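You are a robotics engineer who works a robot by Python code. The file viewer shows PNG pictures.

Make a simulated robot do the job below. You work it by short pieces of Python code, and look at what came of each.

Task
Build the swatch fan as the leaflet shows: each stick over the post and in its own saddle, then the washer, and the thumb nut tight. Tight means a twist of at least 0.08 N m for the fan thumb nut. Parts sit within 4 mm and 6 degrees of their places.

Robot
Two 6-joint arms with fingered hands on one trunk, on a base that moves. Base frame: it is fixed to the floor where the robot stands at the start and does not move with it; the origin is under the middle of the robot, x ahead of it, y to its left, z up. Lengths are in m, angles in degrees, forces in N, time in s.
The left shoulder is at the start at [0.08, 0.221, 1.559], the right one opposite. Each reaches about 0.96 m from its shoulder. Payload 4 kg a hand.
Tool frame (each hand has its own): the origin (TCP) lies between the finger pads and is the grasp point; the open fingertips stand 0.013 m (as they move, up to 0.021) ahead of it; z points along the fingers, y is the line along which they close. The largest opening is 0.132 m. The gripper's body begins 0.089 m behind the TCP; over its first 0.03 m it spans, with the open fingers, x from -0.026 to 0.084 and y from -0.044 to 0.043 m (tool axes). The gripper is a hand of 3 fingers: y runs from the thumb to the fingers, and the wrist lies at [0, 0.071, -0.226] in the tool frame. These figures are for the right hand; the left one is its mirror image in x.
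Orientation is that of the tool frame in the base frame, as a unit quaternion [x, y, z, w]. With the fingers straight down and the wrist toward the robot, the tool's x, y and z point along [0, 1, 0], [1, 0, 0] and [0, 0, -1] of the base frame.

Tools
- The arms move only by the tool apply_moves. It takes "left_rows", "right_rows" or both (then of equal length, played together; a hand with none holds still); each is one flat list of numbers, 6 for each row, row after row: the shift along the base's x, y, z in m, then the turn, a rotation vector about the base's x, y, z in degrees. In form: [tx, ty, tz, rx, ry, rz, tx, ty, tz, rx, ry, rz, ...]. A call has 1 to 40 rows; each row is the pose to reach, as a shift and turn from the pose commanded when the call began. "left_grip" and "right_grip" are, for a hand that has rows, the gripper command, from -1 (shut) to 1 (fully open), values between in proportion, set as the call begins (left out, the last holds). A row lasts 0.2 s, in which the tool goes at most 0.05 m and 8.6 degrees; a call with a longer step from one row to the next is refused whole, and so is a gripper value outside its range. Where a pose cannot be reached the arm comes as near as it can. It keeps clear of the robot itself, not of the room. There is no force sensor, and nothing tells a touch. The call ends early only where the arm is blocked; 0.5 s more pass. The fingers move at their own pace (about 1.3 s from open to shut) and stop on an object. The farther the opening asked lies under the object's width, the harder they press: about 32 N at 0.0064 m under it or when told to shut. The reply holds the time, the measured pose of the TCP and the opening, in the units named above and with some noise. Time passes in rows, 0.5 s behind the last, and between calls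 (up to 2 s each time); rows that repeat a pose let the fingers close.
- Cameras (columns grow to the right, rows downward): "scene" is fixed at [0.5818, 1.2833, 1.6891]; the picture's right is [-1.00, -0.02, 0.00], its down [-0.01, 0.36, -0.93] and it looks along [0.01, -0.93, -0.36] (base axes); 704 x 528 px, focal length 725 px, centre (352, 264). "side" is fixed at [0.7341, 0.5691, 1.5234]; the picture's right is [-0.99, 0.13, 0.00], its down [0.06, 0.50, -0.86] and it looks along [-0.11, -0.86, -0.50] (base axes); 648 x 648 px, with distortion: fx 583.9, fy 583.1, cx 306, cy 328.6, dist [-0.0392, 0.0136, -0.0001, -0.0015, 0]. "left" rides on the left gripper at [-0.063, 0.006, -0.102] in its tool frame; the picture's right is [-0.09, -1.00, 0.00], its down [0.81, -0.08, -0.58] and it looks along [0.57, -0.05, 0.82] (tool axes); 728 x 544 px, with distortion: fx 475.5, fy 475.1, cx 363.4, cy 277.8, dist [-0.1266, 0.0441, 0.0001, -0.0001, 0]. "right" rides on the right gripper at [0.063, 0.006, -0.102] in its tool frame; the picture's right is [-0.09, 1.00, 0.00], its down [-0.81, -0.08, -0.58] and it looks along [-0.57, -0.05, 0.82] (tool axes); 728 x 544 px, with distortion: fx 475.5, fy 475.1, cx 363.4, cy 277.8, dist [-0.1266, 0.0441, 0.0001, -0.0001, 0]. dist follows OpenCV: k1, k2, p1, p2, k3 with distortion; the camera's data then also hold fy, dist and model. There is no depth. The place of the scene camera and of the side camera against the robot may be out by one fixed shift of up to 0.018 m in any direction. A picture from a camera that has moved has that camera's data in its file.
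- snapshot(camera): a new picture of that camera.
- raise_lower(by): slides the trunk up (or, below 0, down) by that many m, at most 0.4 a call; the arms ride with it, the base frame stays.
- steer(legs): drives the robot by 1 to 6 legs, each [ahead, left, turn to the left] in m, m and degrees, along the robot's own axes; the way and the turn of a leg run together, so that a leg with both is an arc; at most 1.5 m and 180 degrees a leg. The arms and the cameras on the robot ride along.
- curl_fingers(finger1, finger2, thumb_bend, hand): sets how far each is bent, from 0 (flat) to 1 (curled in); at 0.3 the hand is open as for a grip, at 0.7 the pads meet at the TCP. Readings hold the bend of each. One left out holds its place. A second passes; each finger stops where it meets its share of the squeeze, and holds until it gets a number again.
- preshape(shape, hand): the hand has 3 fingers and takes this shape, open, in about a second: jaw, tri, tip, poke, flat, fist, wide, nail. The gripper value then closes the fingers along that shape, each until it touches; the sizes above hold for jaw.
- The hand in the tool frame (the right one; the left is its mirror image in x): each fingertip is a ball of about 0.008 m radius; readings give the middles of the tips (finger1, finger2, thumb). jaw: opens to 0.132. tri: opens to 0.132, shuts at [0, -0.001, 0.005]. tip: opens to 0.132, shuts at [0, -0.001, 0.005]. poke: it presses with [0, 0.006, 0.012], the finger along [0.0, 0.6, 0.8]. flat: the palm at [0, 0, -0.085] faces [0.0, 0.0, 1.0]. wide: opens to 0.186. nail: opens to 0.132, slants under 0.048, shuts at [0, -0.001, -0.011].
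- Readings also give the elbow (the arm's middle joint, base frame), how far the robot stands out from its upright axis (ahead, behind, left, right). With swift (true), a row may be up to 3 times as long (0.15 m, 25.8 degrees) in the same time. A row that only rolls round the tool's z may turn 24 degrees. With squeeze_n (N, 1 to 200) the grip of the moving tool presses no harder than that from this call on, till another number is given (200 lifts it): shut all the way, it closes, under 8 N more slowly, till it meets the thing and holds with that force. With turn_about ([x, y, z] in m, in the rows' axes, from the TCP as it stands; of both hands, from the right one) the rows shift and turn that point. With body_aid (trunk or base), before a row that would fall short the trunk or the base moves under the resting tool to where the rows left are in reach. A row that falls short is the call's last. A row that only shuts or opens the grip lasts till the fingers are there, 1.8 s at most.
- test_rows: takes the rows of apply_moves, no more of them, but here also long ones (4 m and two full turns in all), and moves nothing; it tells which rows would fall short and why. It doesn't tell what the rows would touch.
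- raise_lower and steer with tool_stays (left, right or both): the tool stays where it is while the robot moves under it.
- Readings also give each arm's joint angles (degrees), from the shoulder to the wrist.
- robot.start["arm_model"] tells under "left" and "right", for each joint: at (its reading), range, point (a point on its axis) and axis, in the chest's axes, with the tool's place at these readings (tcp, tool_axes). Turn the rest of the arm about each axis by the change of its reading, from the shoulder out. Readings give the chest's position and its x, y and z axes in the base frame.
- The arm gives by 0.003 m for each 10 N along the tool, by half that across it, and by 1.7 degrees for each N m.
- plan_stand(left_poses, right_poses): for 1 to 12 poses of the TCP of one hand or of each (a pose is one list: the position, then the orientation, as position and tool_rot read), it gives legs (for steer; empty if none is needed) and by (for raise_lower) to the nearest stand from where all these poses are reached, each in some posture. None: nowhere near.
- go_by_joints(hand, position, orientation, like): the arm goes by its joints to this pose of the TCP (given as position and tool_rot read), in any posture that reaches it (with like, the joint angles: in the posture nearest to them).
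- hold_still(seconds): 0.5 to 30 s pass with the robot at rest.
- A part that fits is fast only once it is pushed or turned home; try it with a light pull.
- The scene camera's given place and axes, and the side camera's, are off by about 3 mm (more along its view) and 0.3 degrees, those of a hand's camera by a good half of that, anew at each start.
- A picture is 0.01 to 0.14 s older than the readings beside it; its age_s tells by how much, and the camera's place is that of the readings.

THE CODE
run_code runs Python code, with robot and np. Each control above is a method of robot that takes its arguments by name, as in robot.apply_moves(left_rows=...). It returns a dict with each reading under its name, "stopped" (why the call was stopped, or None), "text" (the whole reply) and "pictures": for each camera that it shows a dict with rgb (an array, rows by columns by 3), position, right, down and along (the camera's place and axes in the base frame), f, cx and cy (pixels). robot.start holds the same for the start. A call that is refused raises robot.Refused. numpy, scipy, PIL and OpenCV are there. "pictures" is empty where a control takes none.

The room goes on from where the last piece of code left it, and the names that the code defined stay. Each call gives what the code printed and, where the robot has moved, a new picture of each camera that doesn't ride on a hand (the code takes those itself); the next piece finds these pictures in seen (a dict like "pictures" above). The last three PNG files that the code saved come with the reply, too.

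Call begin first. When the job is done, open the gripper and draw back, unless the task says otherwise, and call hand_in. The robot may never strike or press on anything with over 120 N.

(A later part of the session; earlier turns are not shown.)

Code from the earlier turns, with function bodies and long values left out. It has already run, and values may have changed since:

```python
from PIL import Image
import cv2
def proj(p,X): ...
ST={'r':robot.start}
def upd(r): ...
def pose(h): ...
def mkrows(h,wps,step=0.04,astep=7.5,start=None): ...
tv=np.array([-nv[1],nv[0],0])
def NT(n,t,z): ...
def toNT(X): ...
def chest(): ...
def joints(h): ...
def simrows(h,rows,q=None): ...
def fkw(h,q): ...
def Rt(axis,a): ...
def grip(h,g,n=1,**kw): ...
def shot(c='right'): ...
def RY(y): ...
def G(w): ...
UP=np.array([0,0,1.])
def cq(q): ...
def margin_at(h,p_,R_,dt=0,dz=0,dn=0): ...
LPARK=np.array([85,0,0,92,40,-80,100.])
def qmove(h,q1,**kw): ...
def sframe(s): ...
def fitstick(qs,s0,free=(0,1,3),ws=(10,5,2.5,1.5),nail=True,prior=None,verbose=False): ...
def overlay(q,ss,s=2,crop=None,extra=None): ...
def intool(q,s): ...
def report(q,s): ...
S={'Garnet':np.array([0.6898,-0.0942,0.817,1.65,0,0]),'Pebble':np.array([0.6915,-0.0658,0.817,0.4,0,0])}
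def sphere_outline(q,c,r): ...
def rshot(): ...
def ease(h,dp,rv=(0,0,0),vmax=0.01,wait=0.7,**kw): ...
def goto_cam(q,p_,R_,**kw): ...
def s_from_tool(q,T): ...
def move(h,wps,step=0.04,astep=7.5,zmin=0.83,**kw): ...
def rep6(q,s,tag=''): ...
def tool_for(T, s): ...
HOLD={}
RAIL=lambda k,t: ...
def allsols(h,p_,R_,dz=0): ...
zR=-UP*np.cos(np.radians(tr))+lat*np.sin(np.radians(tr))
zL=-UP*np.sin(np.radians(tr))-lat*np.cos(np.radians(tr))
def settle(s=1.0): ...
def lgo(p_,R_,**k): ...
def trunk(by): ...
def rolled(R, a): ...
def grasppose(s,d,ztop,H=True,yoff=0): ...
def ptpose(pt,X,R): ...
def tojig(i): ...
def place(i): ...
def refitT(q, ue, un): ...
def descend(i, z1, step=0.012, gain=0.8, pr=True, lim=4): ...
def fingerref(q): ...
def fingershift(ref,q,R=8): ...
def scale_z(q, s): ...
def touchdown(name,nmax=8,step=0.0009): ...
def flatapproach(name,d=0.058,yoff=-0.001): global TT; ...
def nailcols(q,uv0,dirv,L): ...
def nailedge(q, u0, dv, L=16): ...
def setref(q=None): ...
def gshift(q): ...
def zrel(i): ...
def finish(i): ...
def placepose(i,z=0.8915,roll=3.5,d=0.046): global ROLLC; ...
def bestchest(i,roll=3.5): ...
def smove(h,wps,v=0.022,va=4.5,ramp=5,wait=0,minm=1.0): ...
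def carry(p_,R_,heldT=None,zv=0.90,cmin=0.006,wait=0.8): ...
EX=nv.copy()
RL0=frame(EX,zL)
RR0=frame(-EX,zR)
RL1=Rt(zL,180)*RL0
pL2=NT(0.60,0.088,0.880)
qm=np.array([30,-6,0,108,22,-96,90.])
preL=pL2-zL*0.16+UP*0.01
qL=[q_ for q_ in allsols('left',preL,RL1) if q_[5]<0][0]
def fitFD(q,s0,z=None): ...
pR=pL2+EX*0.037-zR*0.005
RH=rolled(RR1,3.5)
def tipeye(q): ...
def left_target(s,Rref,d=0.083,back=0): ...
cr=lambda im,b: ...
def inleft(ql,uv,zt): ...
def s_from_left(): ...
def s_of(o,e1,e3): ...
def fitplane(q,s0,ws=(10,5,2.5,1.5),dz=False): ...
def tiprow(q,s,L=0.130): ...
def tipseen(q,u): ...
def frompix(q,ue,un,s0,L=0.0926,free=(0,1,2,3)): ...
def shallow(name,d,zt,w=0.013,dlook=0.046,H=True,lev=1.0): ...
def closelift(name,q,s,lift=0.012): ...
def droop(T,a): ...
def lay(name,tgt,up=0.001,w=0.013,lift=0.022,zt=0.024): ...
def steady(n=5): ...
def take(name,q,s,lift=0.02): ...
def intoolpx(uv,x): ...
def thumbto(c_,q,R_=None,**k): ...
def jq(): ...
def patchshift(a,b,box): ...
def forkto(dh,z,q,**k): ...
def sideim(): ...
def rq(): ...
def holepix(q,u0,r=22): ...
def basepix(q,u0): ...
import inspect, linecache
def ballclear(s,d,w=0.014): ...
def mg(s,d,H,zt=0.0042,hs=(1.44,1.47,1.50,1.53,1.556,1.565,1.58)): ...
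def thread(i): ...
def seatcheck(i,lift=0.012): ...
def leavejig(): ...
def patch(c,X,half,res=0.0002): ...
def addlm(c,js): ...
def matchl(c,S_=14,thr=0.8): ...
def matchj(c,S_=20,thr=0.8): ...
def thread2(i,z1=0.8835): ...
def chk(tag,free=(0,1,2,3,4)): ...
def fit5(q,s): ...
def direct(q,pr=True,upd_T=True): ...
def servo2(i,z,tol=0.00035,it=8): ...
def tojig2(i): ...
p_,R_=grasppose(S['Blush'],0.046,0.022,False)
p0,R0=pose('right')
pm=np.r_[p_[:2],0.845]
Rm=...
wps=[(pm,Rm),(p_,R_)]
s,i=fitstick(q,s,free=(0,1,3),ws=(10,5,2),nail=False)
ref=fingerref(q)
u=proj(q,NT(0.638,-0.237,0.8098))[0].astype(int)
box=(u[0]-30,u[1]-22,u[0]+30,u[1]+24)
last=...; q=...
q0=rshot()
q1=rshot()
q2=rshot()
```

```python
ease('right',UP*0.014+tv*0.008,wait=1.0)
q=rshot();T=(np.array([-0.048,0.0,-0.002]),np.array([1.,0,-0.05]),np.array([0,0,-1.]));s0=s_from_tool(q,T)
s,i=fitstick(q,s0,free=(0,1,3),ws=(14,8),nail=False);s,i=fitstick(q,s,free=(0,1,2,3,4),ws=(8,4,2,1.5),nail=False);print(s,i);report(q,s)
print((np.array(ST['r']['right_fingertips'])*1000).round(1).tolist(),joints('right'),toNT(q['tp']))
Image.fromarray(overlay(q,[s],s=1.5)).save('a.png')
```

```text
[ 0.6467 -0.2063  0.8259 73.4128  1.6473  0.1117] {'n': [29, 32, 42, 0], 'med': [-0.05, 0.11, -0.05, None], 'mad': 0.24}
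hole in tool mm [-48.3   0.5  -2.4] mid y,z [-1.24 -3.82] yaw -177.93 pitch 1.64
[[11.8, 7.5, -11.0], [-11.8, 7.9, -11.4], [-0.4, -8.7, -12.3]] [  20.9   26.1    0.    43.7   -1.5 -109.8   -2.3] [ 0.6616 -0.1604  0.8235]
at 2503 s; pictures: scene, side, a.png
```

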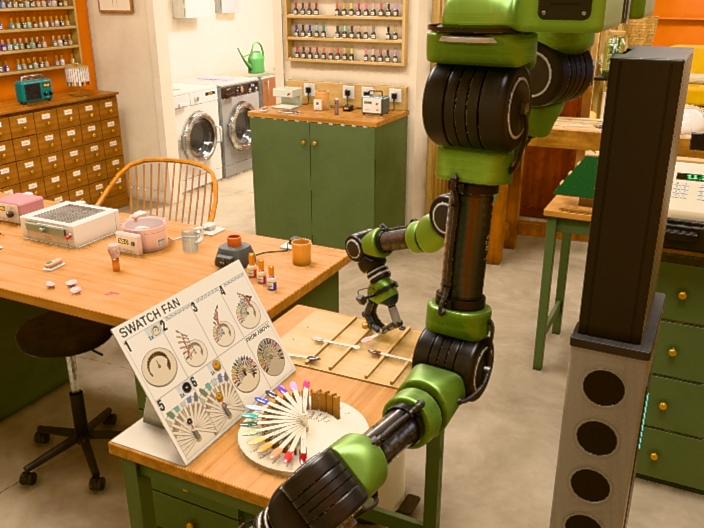

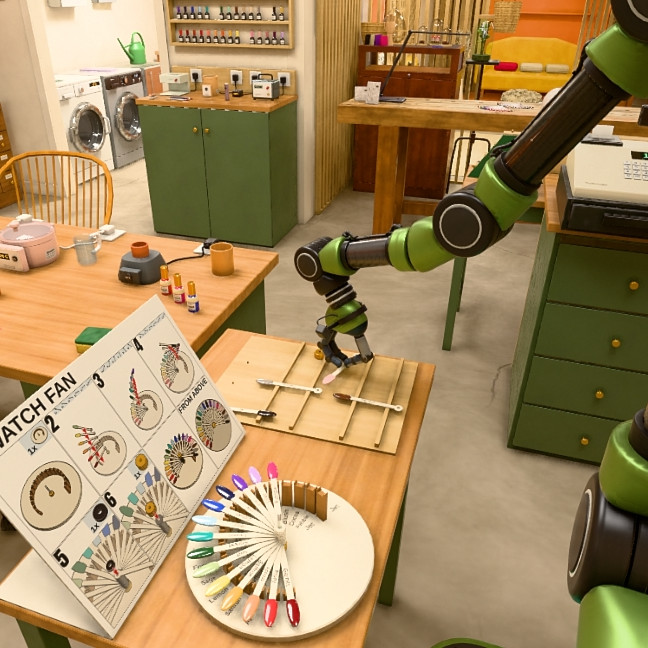

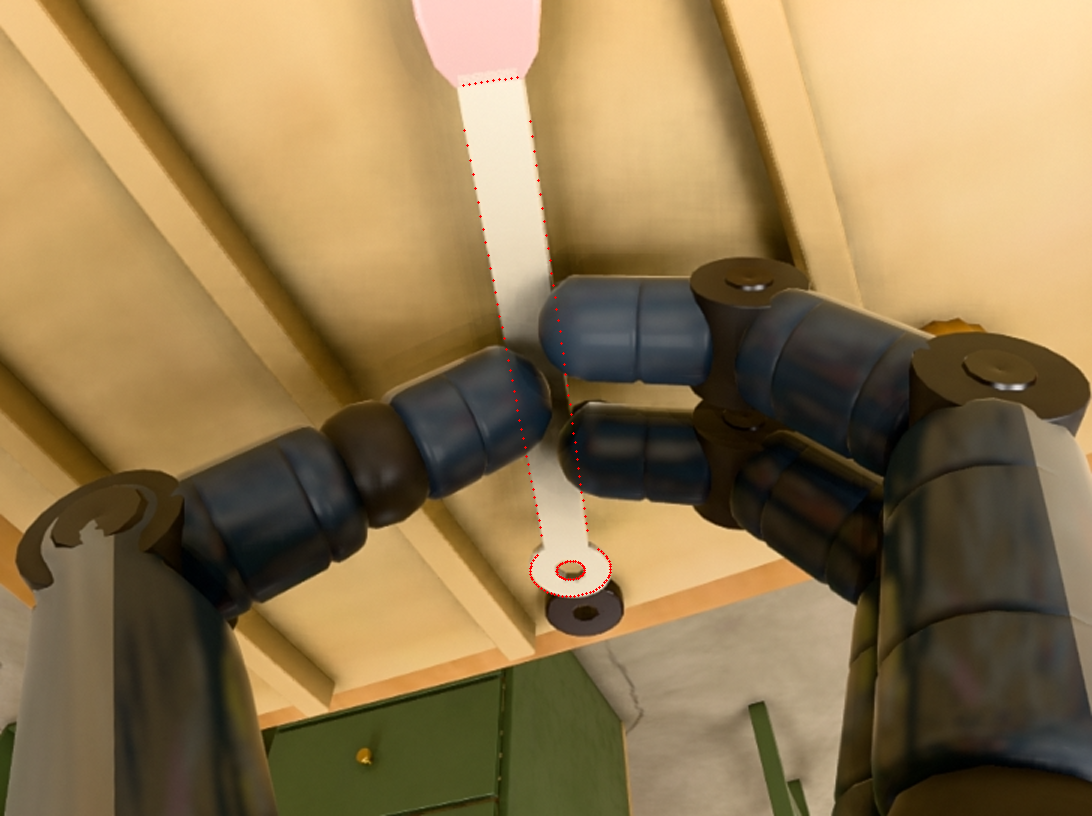

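```python
HOLD.clear();HOLD.update(name='Blush',T=intool(q,s),z=0.8182)
tgt=np.array([0.7225,-0.147,0.8185,180,0,0]);p_,R_=tool_for(HOLD['T'],tgt);p0,R0=pose('right');print(toNT(p_))
smove('right',[(np.r_[p0[:2],0.830],R0),(np.r_[p_[:2],0.832],R_)],v=0.012,va=5,wait=0.5)
q=rshot();s,i=fitstick(q,s_from_tool(q,HOLD['T']),free=(0,1,2,3,4),ws=(8,4,2,1.5),nail=False);print(s,i);report(q,s);ims=[overlay(q,[s,tgt],s=1.0)]
assert i['mad']<0.4 and i['n'][2]>25
goto_cam(q,p_+UP*0.005,R_);goto_cam(rshot(),p_+UP*0.0012,R_)
grip('right',G(0.014),n=3);settle(0.5);ims.append(rshot()['rgb'])
ease('right',UP*0.012,wait=0.4);q=rshot();ims.append(q['rgb'])
Image.fromarray(np.hstack([x[:,150:600] for x in ims])).save('a.png')
```

```text
[ 0.6743 -0.1458  0.8147]
[  0.7243  -0.1488   0.8359 180.5553  -2.6154  -0.2075] {'n': [33, 32, 46, 0], 'med': [-0.07, 0.03, 0.1, None], 'mad': 0.29}
hole in tool mm [-49.2   0.9  -0.9] mid y,z [-1.41 -0.26] yaw -177.36 pitch -0.8
at 2517 s; pictures: scene, side, a.png
```

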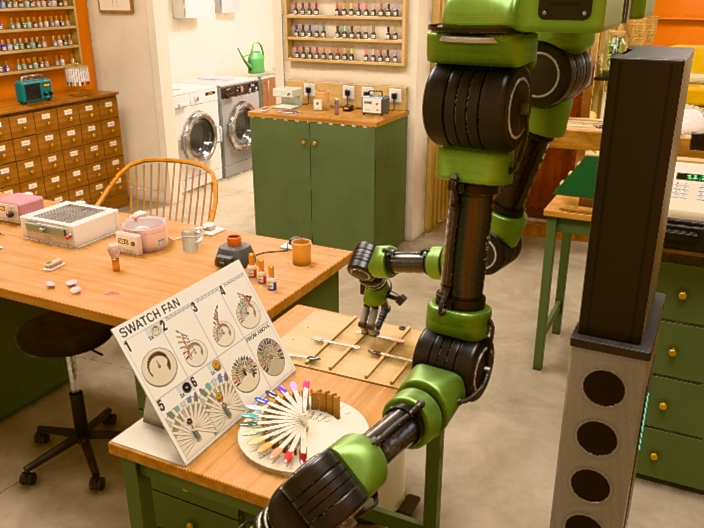

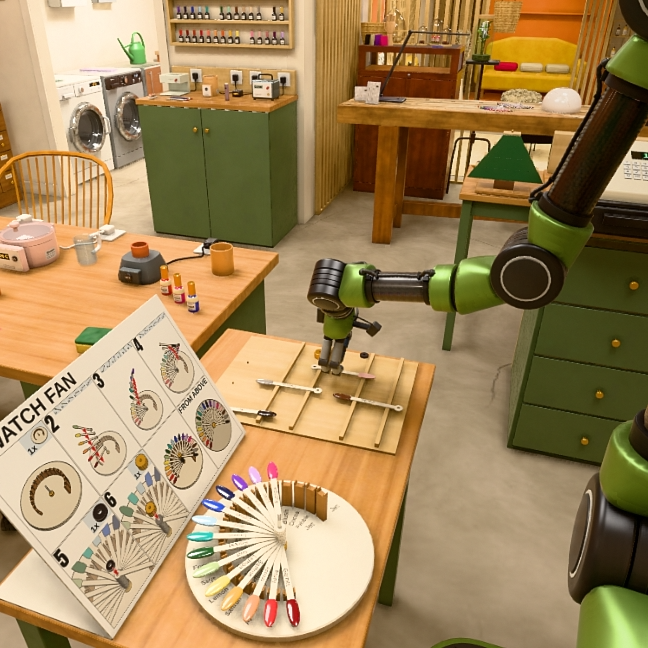

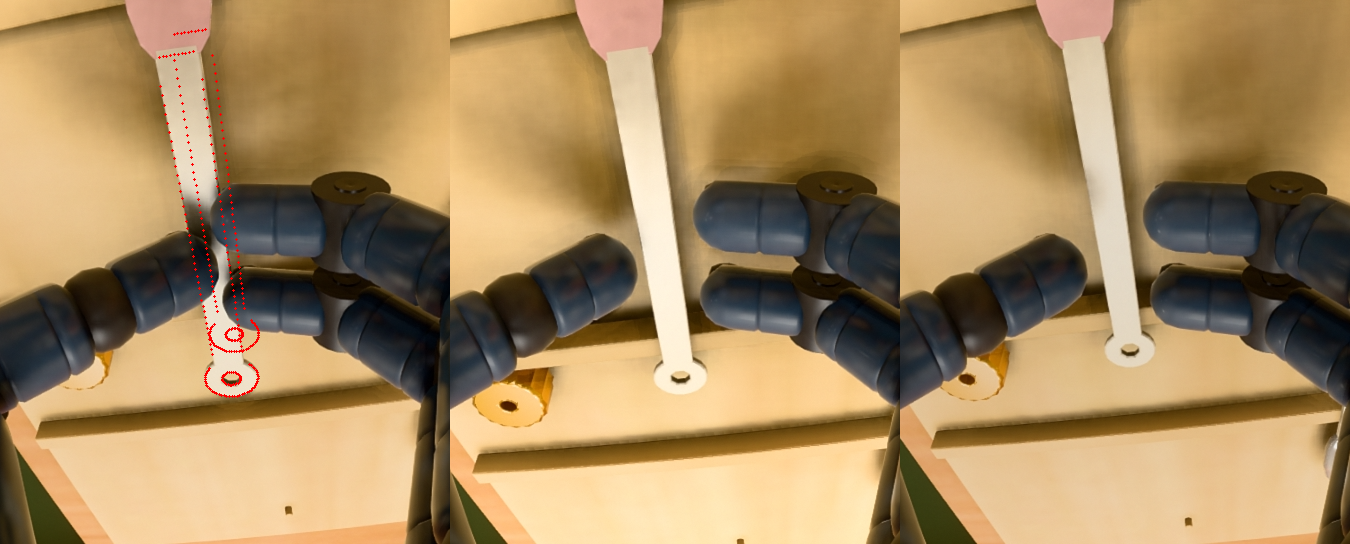

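```python
HOLD.clear();ease('right',UP*0.035,vmax=0.02,wait=0)
grip('right',G(0.016),n=1,squeeze_n=20)
upd(robot.preshape(shape='jaw',hand='right'));grip('right',G(0.014),n=6,squeeze_n=20);settle(0.5)
ROLLC=3.5;S['Blush']=np.array([0.7235,-0.1485,0.8182,180.5,1.2,0])
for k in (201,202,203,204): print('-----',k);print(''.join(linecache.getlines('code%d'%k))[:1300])
print('pR',toNT(pR),'pL2',toNT(pL2),'preL',toNT(preL),'zL',toNT(zL),'zR',toNT(zR),'EX',toNT(EX))
for nm,R in(('RH',RH),('RL0',RL0),('RL1',RL1),('RR0',RR0)): print(nm,[toNT(R.as_matrix()[:,j]).round(2) for j in range(3)])
print(qm,qL,LPARK,joints('left'))
for h in(1.50,1.525,1.545,1.565,1.58):
    dz=h-chest()[0][2];print(h,[round(float(x)) for x in(margin_at('right',pR,RH,dz=dz)[0],margin_at('left',pL2,RL0,dz=dz)[0],margin_at('left',preL,RL0,dz=dz)[0],margin_at('left',NT(0.633,0.100,0.886),RL1,dz=dz)[0],margin_at('right',NT(0.633,0.100,0.886)-EX*0.039,rolled(RR0,3.5),dz=dz)[0])])
print([np.round(q_) for q_ in allsols('left',preL,RL0)],[np.round(q_) for q_ in allsols('left',preL,RL1)])
```

```text
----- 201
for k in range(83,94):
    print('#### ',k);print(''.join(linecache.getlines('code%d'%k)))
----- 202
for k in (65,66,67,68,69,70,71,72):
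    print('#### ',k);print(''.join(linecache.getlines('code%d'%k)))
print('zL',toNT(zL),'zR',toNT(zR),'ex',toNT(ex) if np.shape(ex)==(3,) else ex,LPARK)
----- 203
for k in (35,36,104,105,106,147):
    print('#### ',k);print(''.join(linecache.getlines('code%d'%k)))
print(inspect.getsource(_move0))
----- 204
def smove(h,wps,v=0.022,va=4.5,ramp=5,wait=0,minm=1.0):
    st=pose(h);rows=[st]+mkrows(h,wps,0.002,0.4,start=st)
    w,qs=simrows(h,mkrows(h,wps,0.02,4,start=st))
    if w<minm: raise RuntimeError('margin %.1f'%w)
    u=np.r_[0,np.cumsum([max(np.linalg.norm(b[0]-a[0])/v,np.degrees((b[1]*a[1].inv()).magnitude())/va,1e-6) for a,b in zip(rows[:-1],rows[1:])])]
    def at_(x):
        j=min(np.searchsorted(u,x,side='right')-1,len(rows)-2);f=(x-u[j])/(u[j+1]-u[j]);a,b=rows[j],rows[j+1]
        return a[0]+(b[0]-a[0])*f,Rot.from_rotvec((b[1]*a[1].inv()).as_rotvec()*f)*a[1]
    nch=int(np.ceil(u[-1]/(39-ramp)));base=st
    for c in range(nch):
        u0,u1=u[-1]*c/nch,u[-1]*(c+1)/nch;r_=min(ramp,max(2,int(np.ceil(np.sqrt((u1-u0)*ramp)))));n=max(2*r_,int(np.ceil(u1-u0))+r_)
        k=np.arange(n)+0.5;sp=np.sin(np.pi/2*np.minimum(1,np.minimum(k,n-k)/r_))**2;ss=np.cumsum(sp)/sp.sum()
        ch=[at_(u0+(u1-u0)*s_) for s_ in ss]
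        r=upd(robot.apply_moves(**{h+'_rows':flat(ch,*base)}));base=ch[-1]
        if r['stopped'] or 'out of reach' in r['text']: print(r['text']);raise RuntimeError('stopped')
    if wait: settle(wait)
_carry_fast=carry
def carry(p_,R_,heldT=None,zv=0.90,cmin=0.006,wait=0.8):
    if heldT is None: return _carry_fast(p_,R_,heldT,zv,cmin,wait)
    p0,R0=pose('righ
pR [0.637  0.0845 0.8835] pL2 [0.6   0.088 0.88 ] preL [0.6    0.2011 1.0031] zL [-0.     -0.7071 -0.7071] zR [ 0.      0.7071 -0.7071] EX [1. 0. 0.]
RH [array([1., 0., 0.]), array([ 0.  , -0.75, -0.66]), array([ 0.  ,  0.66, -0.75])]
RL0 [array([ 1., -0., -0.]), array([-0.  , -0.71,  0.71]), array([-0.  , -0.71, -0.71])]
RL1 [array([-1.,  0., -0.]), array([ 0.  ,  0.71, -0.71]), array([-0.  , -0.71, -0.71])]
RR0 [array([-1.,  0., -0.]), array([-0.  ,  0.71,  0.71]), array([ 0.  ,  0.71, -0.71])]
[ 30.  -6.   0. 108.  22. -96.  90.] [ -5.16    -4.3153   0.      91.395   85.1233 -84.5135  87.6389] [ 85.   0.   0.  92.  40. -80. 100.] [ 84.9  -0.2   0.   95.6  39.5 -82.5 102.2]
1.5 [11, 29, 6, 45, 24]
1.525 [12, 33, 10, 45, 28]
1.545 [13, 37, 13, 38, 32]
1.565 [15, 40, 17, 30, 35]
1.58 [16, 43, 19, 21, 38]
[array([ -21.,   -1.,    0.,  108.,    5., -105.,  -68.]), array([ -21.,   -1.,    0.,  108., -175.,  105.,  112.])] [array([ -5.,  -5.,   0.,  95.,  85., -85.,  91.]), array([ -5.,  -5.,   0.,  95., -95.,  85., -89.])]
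at 2524 s; pictures: scene, side
```

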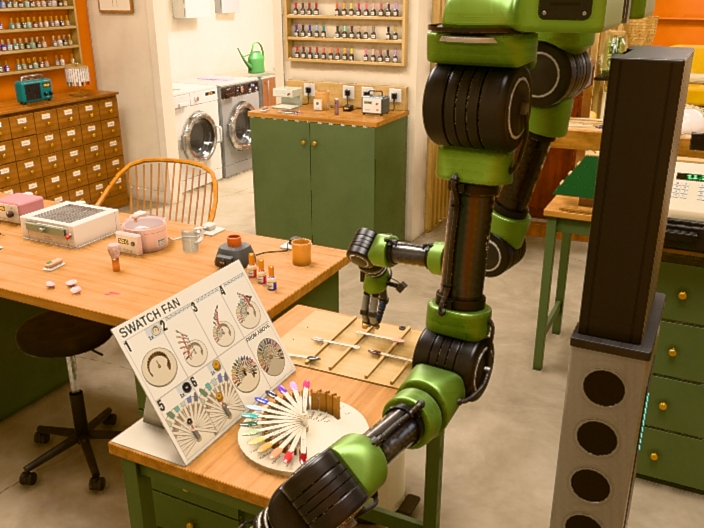

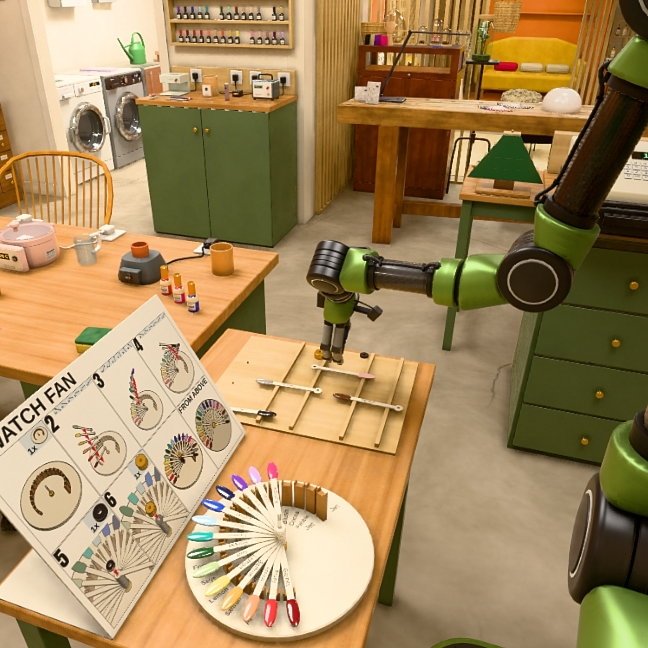

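```python
trunk(1.575-chest()[0][2])
carry(*grasppose(S['Blush'],0.046,0.04),zv=0.875,wait=0.3)
qL=[q_ for q_ in allsols('left',preL,RL1) if q_[5]<0][0];print(qL)
for a,b in ((joints('left'),qm),(qm,qL)):
    print([toNT(fkw('left',a+(b-a)*k)[0]).round(2).tolist() for k in np.linspace(0,1,6)])
grip('left',G(0.015),n=2,squeeze_n=20)
qmove('left',qm);qmove('left',qL);settle(0.5);move('left',[(preL,RL1)]);settle(0.5)
wps=[(preL,Rt(zL,a)*RL1) for a in range(10,181,10)];w,qs=simrows('left',wps);print(w,qs[-1])
assert w>4
smove('left',wps,va=7);print(joints('left'))
q=rshot();s,i=fitFD(q,S['Blush']);print(s,i);Image.fromarray(overlay(q,[s],s=1.3)).save('a.png')
```

```text
chest [0.1769 0.2195 1.5728] [ 0.6744 -0.144   0.8609] [  9.6   9.5   0.   66.2 -41.9 -73.  -85.3]
carry z 0.875 turn -177 tilt 0 clear (0.032, 49) margin 7.4
[ -4.9965  -3.7254   0.      86.1107  85.5977 -84.2958  82.8934]
[[0.36, 0.84, 0.92], [0.42, 0.81, 0.93], [0.47, 0.77, 0.94], [0.52, 0.73, 0.96], [0.55, 0.68, 0.98], [0.57, 0.63, 0.99]]
[[0.57, 0.63, 0.99], [0.61, 0.54, 0.98], [0.63, 0.45, 0.97], [0.63, 0.35, 0.97], [0.62, 0.27, 0.98], [0.6, 0.2, 1.0]]
-7.09769316189994 [-20.3093  -1.9299   0.     100.8127   4.6849 -97.1542 -68.9383]
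Traceback (most recent call last):
  File "code343", line 10, in <module>
    assert w>4
           ^^^
AssertionError
at 2541 s; pictures: scene, side
```

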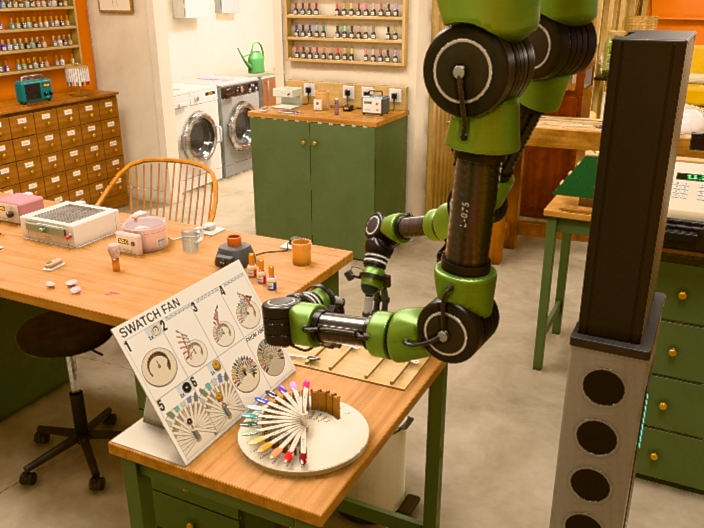

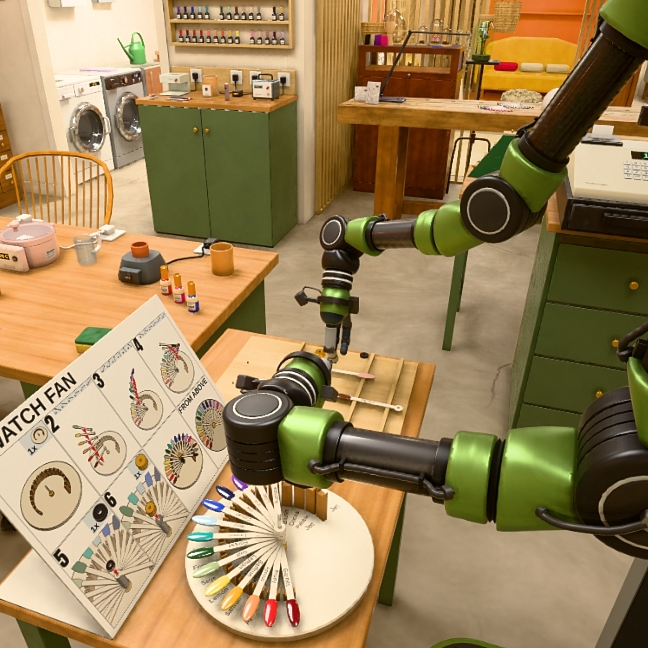

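```python
pl_,Rl_=pose('left')
def rolltest(P):
    wps=[(P,RL1)]+[(P,Rt(zL,a)*RL1) for a in range(10,181,10)];return simrows('left',mkrows('left',wps,0.02,5,start=(pl_,Rl_)))[0],wps
for P in(pL2-zL*0.07,pL2-zL*0.05,NT(0.615,0.095,0.912),NT(0.62,0.12,0.92),NT(0.63,0.13,0.925)): print(toNT(P),rolltest(P)[0])
```

```text
[0.6    0.1375 0.9295] 8.887973858555512
[0.6    0.1234 0.9154] 12.426117661158301
[0.615 0.095 0.912] 16.416790317690612
[0.62 0.12 0.92] 12.649034567616809
[0.63  0.13  0.925] 11.229641687034487
at 2541 s; pictures: none, as the robot has not moved
```

```python
w,wps=rolltest(pL2-zL*0.07)
smove('left',wps[:1]);smove('left',wps[1:],va=7);print(joints('left'))
q=rshot();s,i=fitFD(q,S['Blush']);print(s,i)
goto_cam(q,*grasppose(s,0.046,0.0175));q=rshot();s,i=fitFD(q,s);s5,i=fitstick(q,s,free=(0,1,2,3,4),ws=(4,2,1.5),nail=False);print(s,s5,i)
goto_cam(q,*grasppose(s,0.046,0.0065));q=rshot();s,i=fitFD(q,s);report(q,s);s5,i=fitstick(q,s,free=(0,1,2,3,4,5),ws=(4,2,1.5),nail=False);print(s,s5,i);report(q,s5)
Image.fromarray(overlay(q,[s5],s=1.5)).save('a.png')
```

```text
[-29.    2.6   0.   83.8   4.5 -84.1 -61.4]
[  0.7211  -0.1478   0.8182 179.9466   1.2      0.    ] {'n': [30, 32, 74, 0], 'med': [-0.37, 0.17, 0.02, None], 'mad': 0.15}
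[  0.7223  -0.1474   0.8182 179.9798   1.2      0.    ] [  0.7225  -0.1474   0.8197 180.0032  -0.7736   0.    ] {'n': [30, 32, 78, 0], 'med': [-0.03, 0.04, 0.06, None], 'mad': 0.15}
hole in tool mm [45.6 -0.4  8.1] mid y,z [-0.45  7.95] yaw -0.07 pitch 0.22
[  0.721   -0.1476   0.8182 179.9597   1.2      0.    ] [  0.7212  -0.1476   0.8203 179.9454  -0.596   -0.8555] {'n': [31, 32, 78, 0], 'med': [-0.07, -0.02, 0.06, None], 'mad': 0.16}
hole in tool mm [45.8 -0.2  6.1] mid y,z [-0.4   7.33] yaw -0.2 pitch -1.57
at 2555 s; pictures: scene, side, a.png
```

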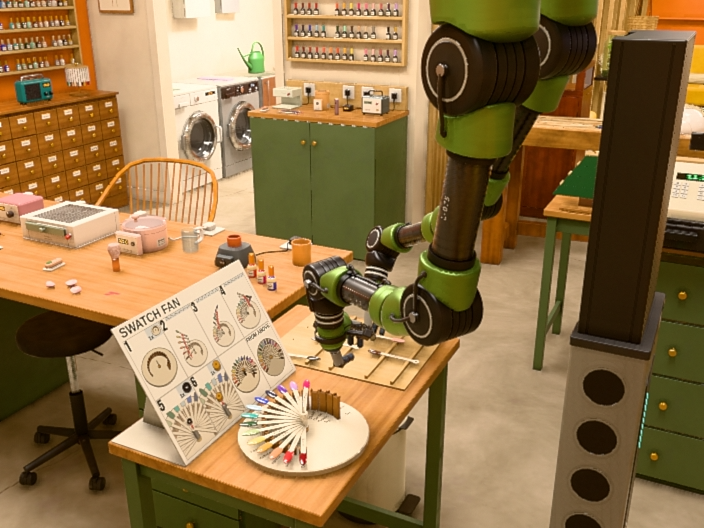

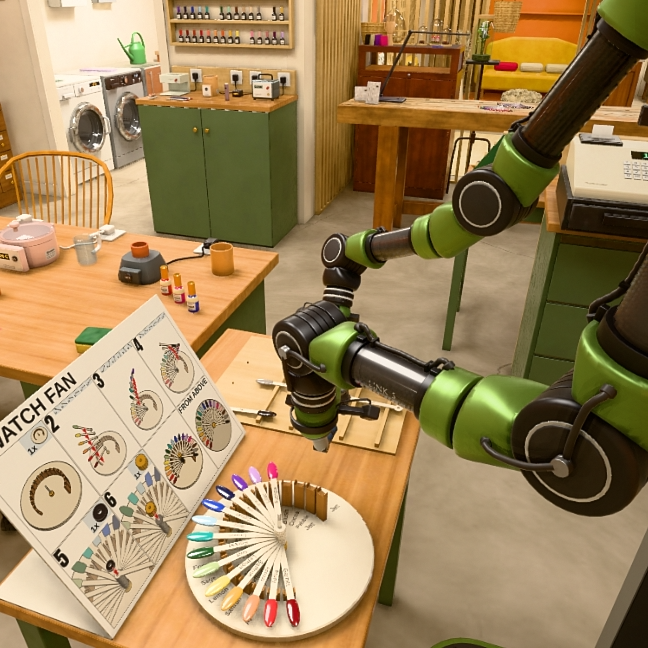

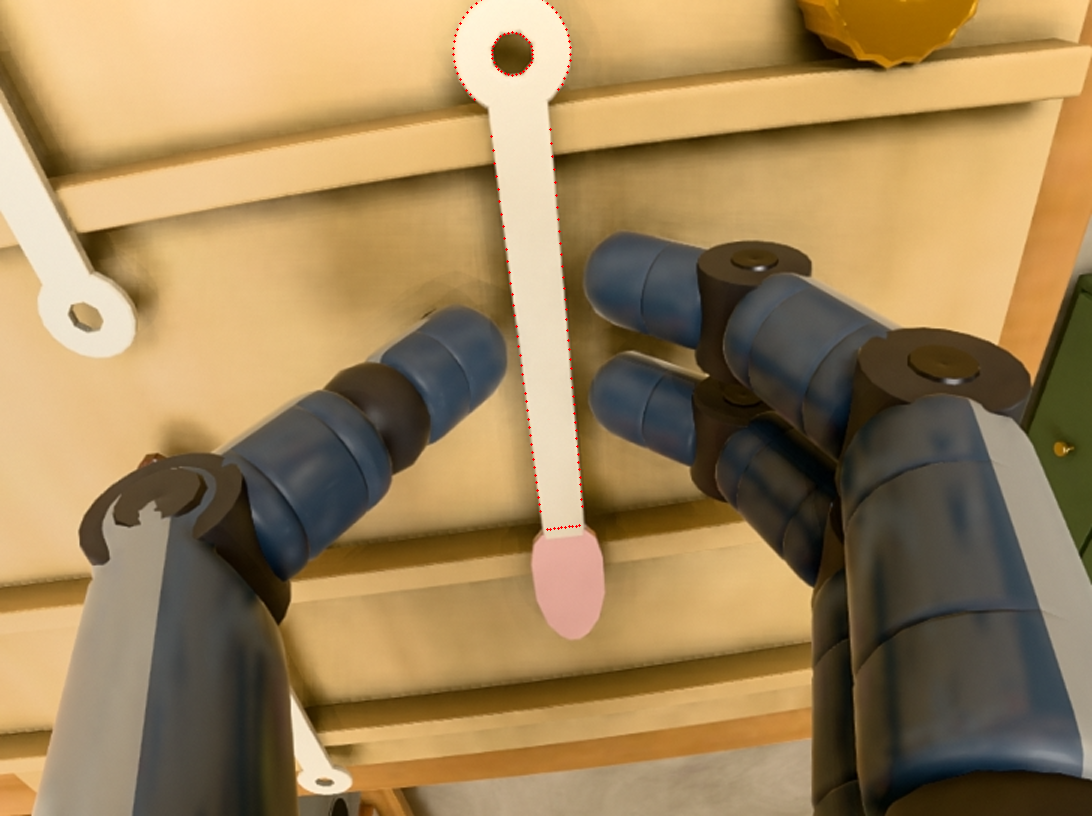

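```python
s=s5.copy();s[4]=0.3;s[5]=0;s[2]=0.8191;s,i=fitFD(q,s)
goto_cam(q,*grasppose(s,0.046,0.0052));q=rshot();ref=fingerref(q);last=q
def deepen(s,fit,nmax=5):
    q=rshot();ref=fingerref(q)
    for k in range(nmax):
        ease('right',-UP*0.0006,wait=0.4);q=rshot();s=fit(q,s);f=fingershift(ref,q);print(f.round(2).tolist(),end=' ');report(q,s)
        if np.abs(f).max()>0.6: break
    return q,s
fitz=lambda q,s:fitstick(q,s,free=(0,1,2,3),ws=(5,2,1.5),nail=False)[0]
q,s=deepen(s,fitz)
ease('right',UP*0.0003,wait=0.4);q=rshot();s=fitz(q,s);report(q,s)
HOLD.clear();HOLD.update(name='Blush',z=0.8185,T=intool(q,s))
grip('right',-1,squeeze_n=2);settle(1.0)
def chkFD(tag):
    q=rshot();s,i=fitstick(q,s_from_tool(q,HOLD['T']),free=(0,1,3),ws=(8,4),nail=False);s,i=fitstick(q,s,free=(0,1,2,3,4,5),ws=(3,1.5),nail=False);rep6(q,s,tag+' mad%.2f'%i['mad'])
    assert i['mad']<0.4 and i['n'][2]>40 and ST['r']['right_gripper_width']>0.003;return q,s
q,s=chkFD('closed');ease('right',UP*0.004,wait=0.8);q,s=chkFD('lifted');settle(1.5);q,s=chkFD('lifted')
Image.fromarray(overlay(q,[s],s=1.5)).save('a.png')
```

```text
[[-0.02, 0.03], [-0.03, -0.01], [0.03, -0.01]] hole in tool mm [45.8  0.1  3.3] mid y,z [0.38 3.51] yaw 0.34 pitch -0.32
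[[-0.01, 0.03], [-0.07, 0.04], [-0.16, -0.04]] hole in tool mm [46.  -0.2  2.3] mid y,z [0.08 2.56] yaw 0.34 pitch -0.29
[[0.0, 0.0], [-0.05, 0.05], [-0.21, -0.08]] hole in tool mm [46.  -0.2  2.3] mid y,z [0.09 2.58] yaw 0.35 pitch -0.29
[[-0.01, 0.0], [-0.06, 0.04], [2.78, -0.91]] hole in tool mm [45.9  0.4  2.3] mid y,z [0.64 2.64] yaw 0.33 pitch -0.38
hole in tool mm [46.   0.1  2.3] mid y,z [0.33 2.56] yaw 0.34 pitch -0.29
closed mad0.18 t 2564.4 w 0.0065 hole [45.9 -0.2  1.8] mid [0.5 2.9] yaw 0.9 pitch -1.4 roll -5.2 [ 10.3  11.4 -12.5]
lifted mad0.20 t 2566.0 w 0.0065 hole [45.9 -0.4  1.1] mid [0.5 2.9] yaw 1.1 pitch -2.2 roll -4.9 [ 10.3  11.4 -12.5]
lifted mad0.20 t 2567.5 w 0.0065 hole [45.9 -0.4  1. ] mid [0.5 2.8] yaw 1.1 pitch -2.2 roll -5.2 [ 10.3  11.4 -12.5]
at 2568 s; pictures: scene, side, a.png
```

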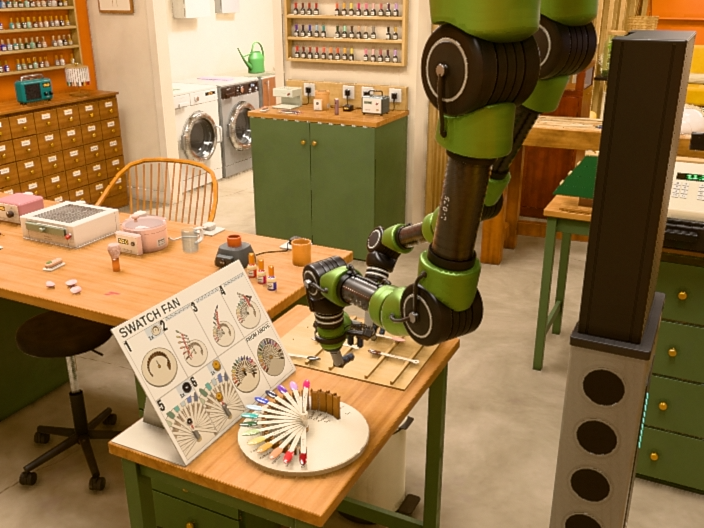

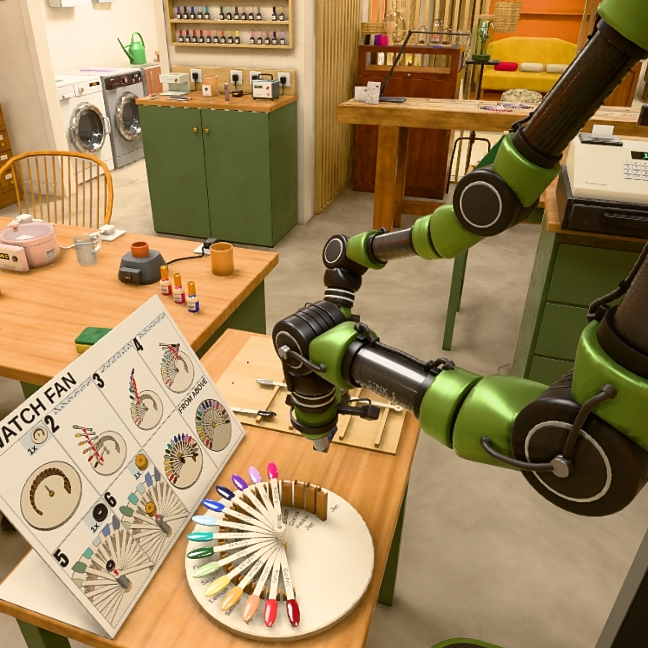

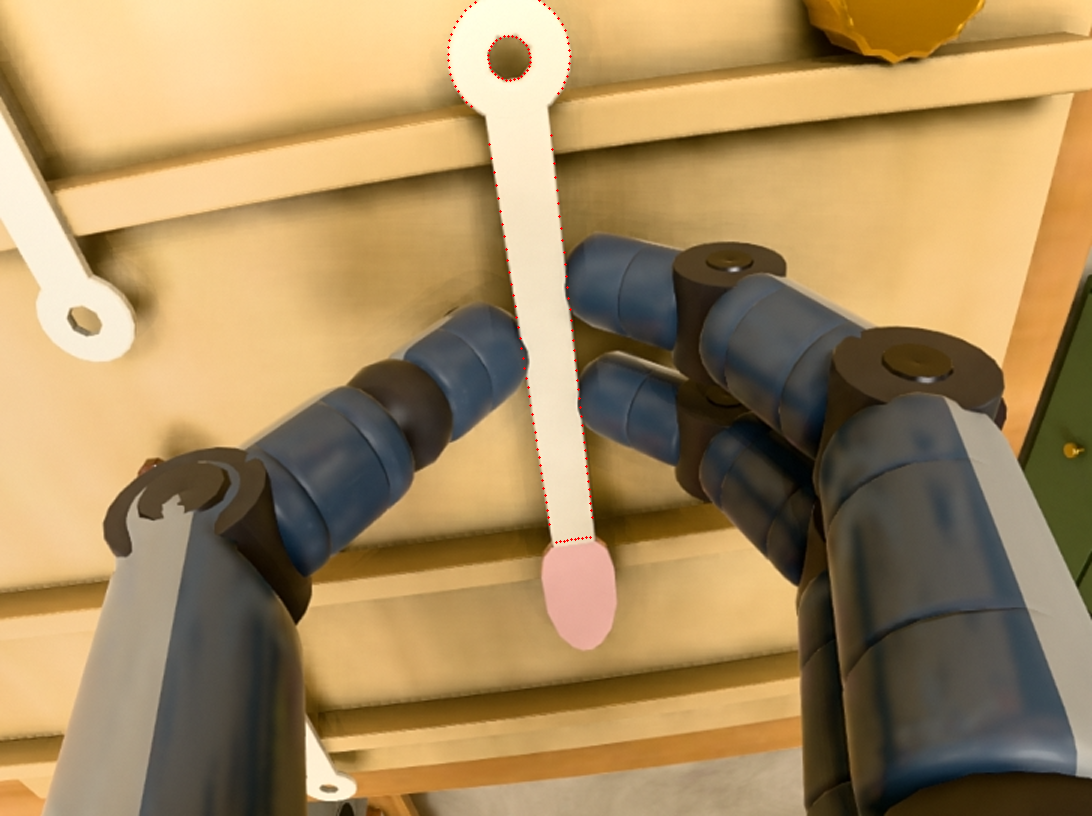

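```python
o,ex,ez=intool(q,s);T=droop((o,ex,ez),0);T=(o+[0,0,0.0007],ex+[0,0,-0.015],ez);T=(T[0],T[1]/np.linalg.norm(T[1]),T[2]);HOLD['T']=T;print(T)
p0,R0=pose('right');a=toNT(p0);R1=rolled(RY(-90),3.5)
smove('right',[(NT(a[0],a[1],0.842),R0),(NT(a[0]-0.005,a[1]+0.02,0.848),R1),(NT(0.645,-0.02,0.855),R1),(pR,RH)],v=0.02,wait=0.5)
q=rshot();print(ST['r']['right_gripper_width']);ql=cq(shot('left'));s=s_from_tool(q,HOLD['T']);print(s)
Image.fromarray(np.hstack([overlay(q,[s],s=1.0),overlay(ql,[s],s=1.0)])).save('a.png')
```

```text
(array([ 0.0459, -0.0004,  0.0017]), array([-0.9995,  0.02  ,  0.0239]), array([-0.0369,  0.0901, -0.9952]))
0.0065
[   0.6828    0.0862    0.8829 -179.9173   -2.0106  -46.1983]
at 2573 s; pictures: scene, side, a.png
```

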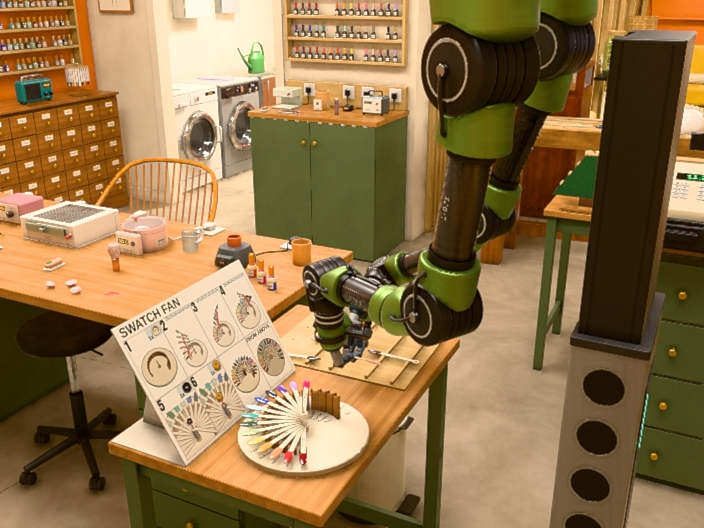

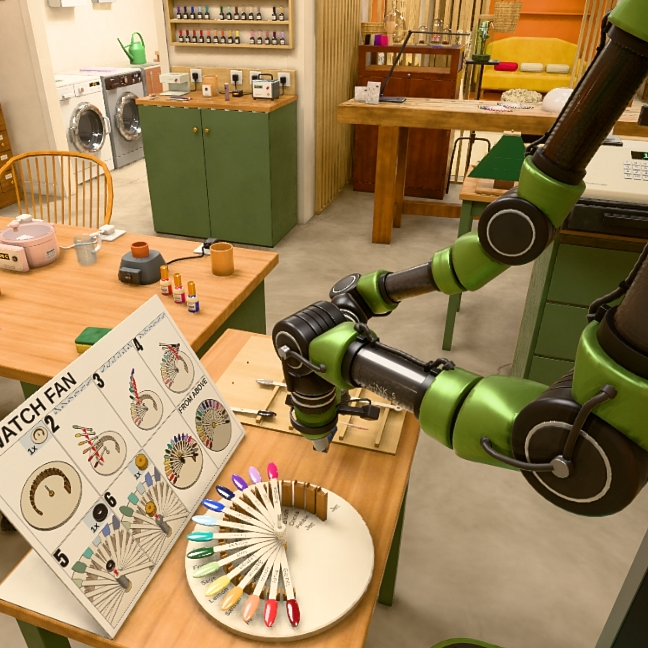

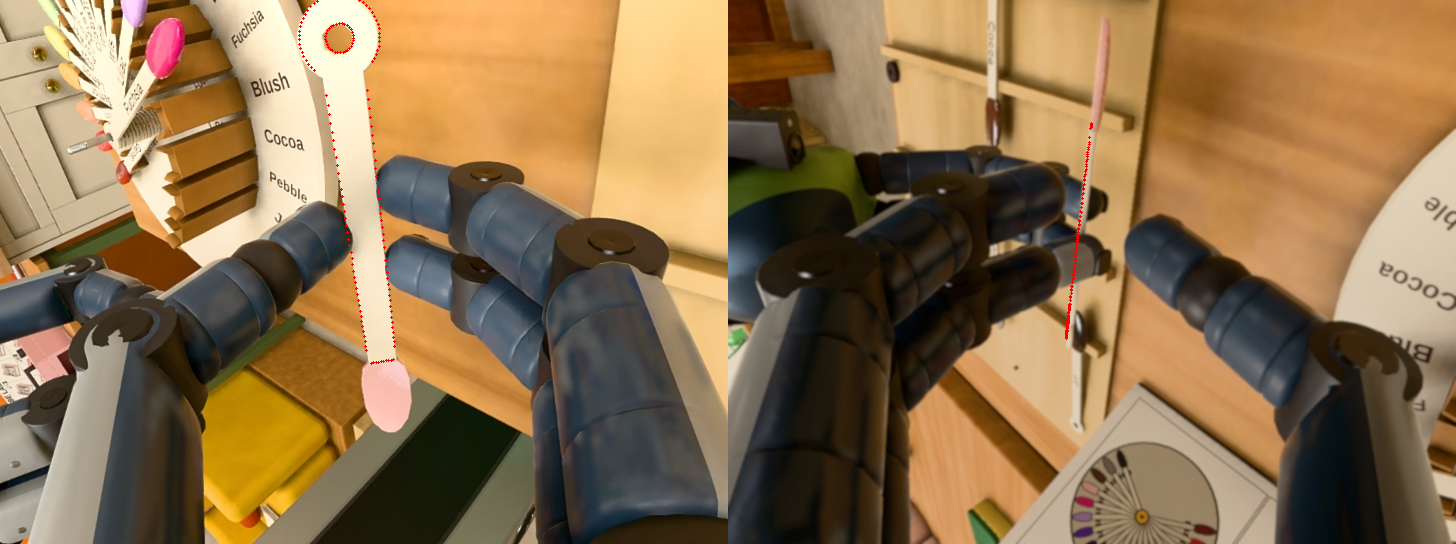

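```python
smove('left',[left_target(s,RL0,back=0.018)],wait=0.5)
q=rshot();s=s_from_tool(q,HOLD['T']);ql1=cq(shot('left'));A0=overlay(ql1,[s],s=2,crop=(250,50,480,420))
lgo(*left_target(s,RL0,back=0.0));q=rshot();s=s_from_tool(q,HOLD['T']);ql=cq(shot('left'))
pl_,Rl_=pose('left');tipsw=pl_+Rl_.apply(np.array(ST['r']['left_fingertips']))
o,e1,e2,e3=sframe(s);print('left tips in stick frame',((tipsw-o)@np.array([e1,e2,e3]).T*1000).round(1),ST['r']['right_gripper_width'])
A=overlay(q,[s],s=2,extra=np.vstack([sphere_outline(q,c_,0.008) for c_ in tipsw]),crop=(200,100,500,470));B=overlay(ql,[s],s=2,crop=(250,50,480,420))
Image.fromarray(np.hstack([A0,A,B])).save('a.png')
```

```text
left tips in stick frame [[ 97.1   2.5  16.5]
 [ 72.4   1.6  17.1]
 [ 85.6  -0.7 -16.3]] 0.0065
at 2578 s; pictures: scene, side, a.png
```

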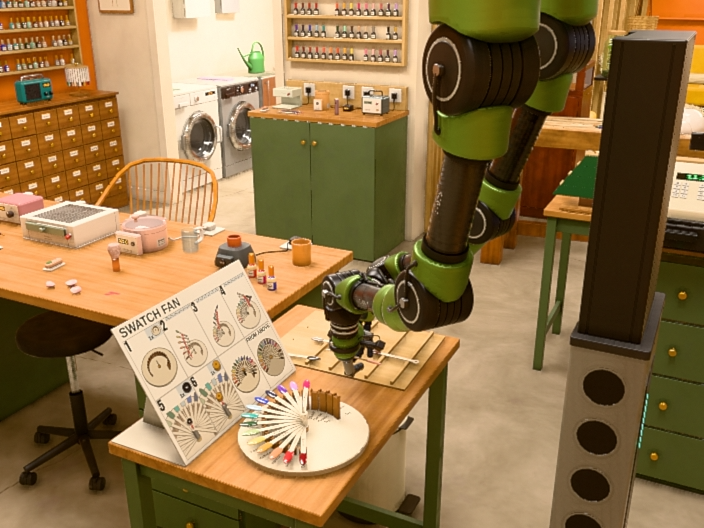

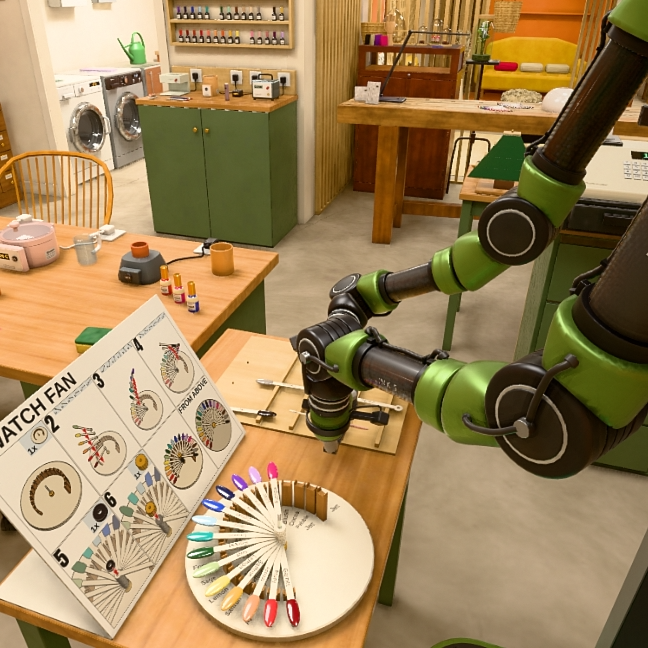

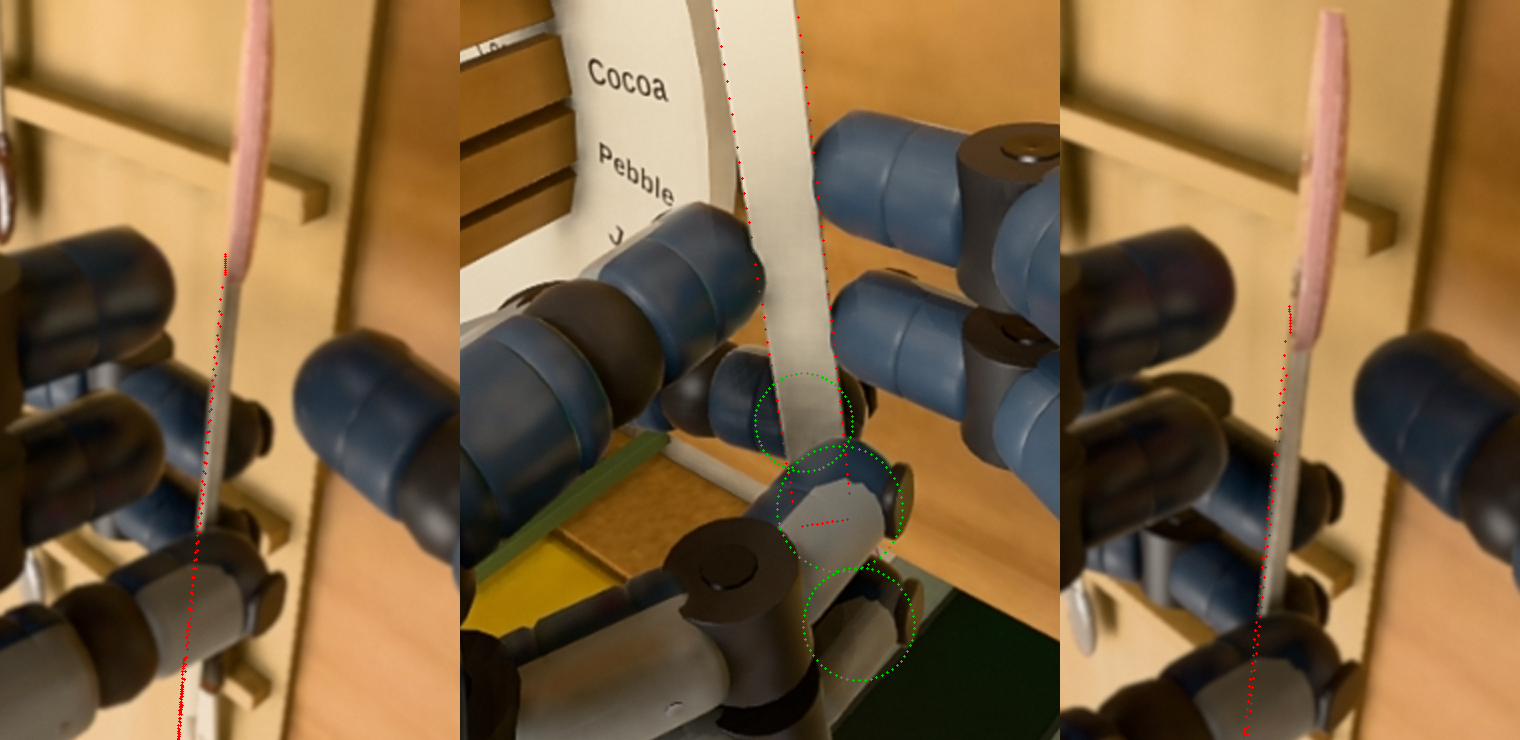

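```python
Rl_=pose('left')[1];ease('left',Rl_.apply([0.0018,-0.0007,-0.0005]))
grip('left',G(0.007),n=3,squeeze_n=3);settle(0.7);ql0=cq(shot('left'))
grip('left',-1,squeeze_n=3);settle(1.0);print(ST['r']['left_gripper_width'],ST['r']['left_fingertips'],ST['r']['right_fingertips'])
ql=cq(shot('left'));q=rshot()
cr=lambda im,b:cv2.resize(im[b[1]:b[3],b[0]:b[2]],None,fx=2,fy=2,interpolation=cv2.INTER_CUBIC)
Image.fromarray(np.hstack([cr(ql0['rgb'],(250,0,480,450)),cr(ql['rgb'],(250,0,480,450)),cr(q['rgb'],(250,0,480,450))])).save('a.png')
```

```text
0.0004 [[-0.0128, 0.0074, 0.0055], [0.0116, 0.008, 0.0055], [-0.0009, -0.0102, 0.0037]] [[0.012, 0.0103, 0.0052], [-0.0122, 0.0114, 0.005], [-0.0001, -0.0125, 0.0047]]
at 2583 s; pictures: scene, side, a.png
```

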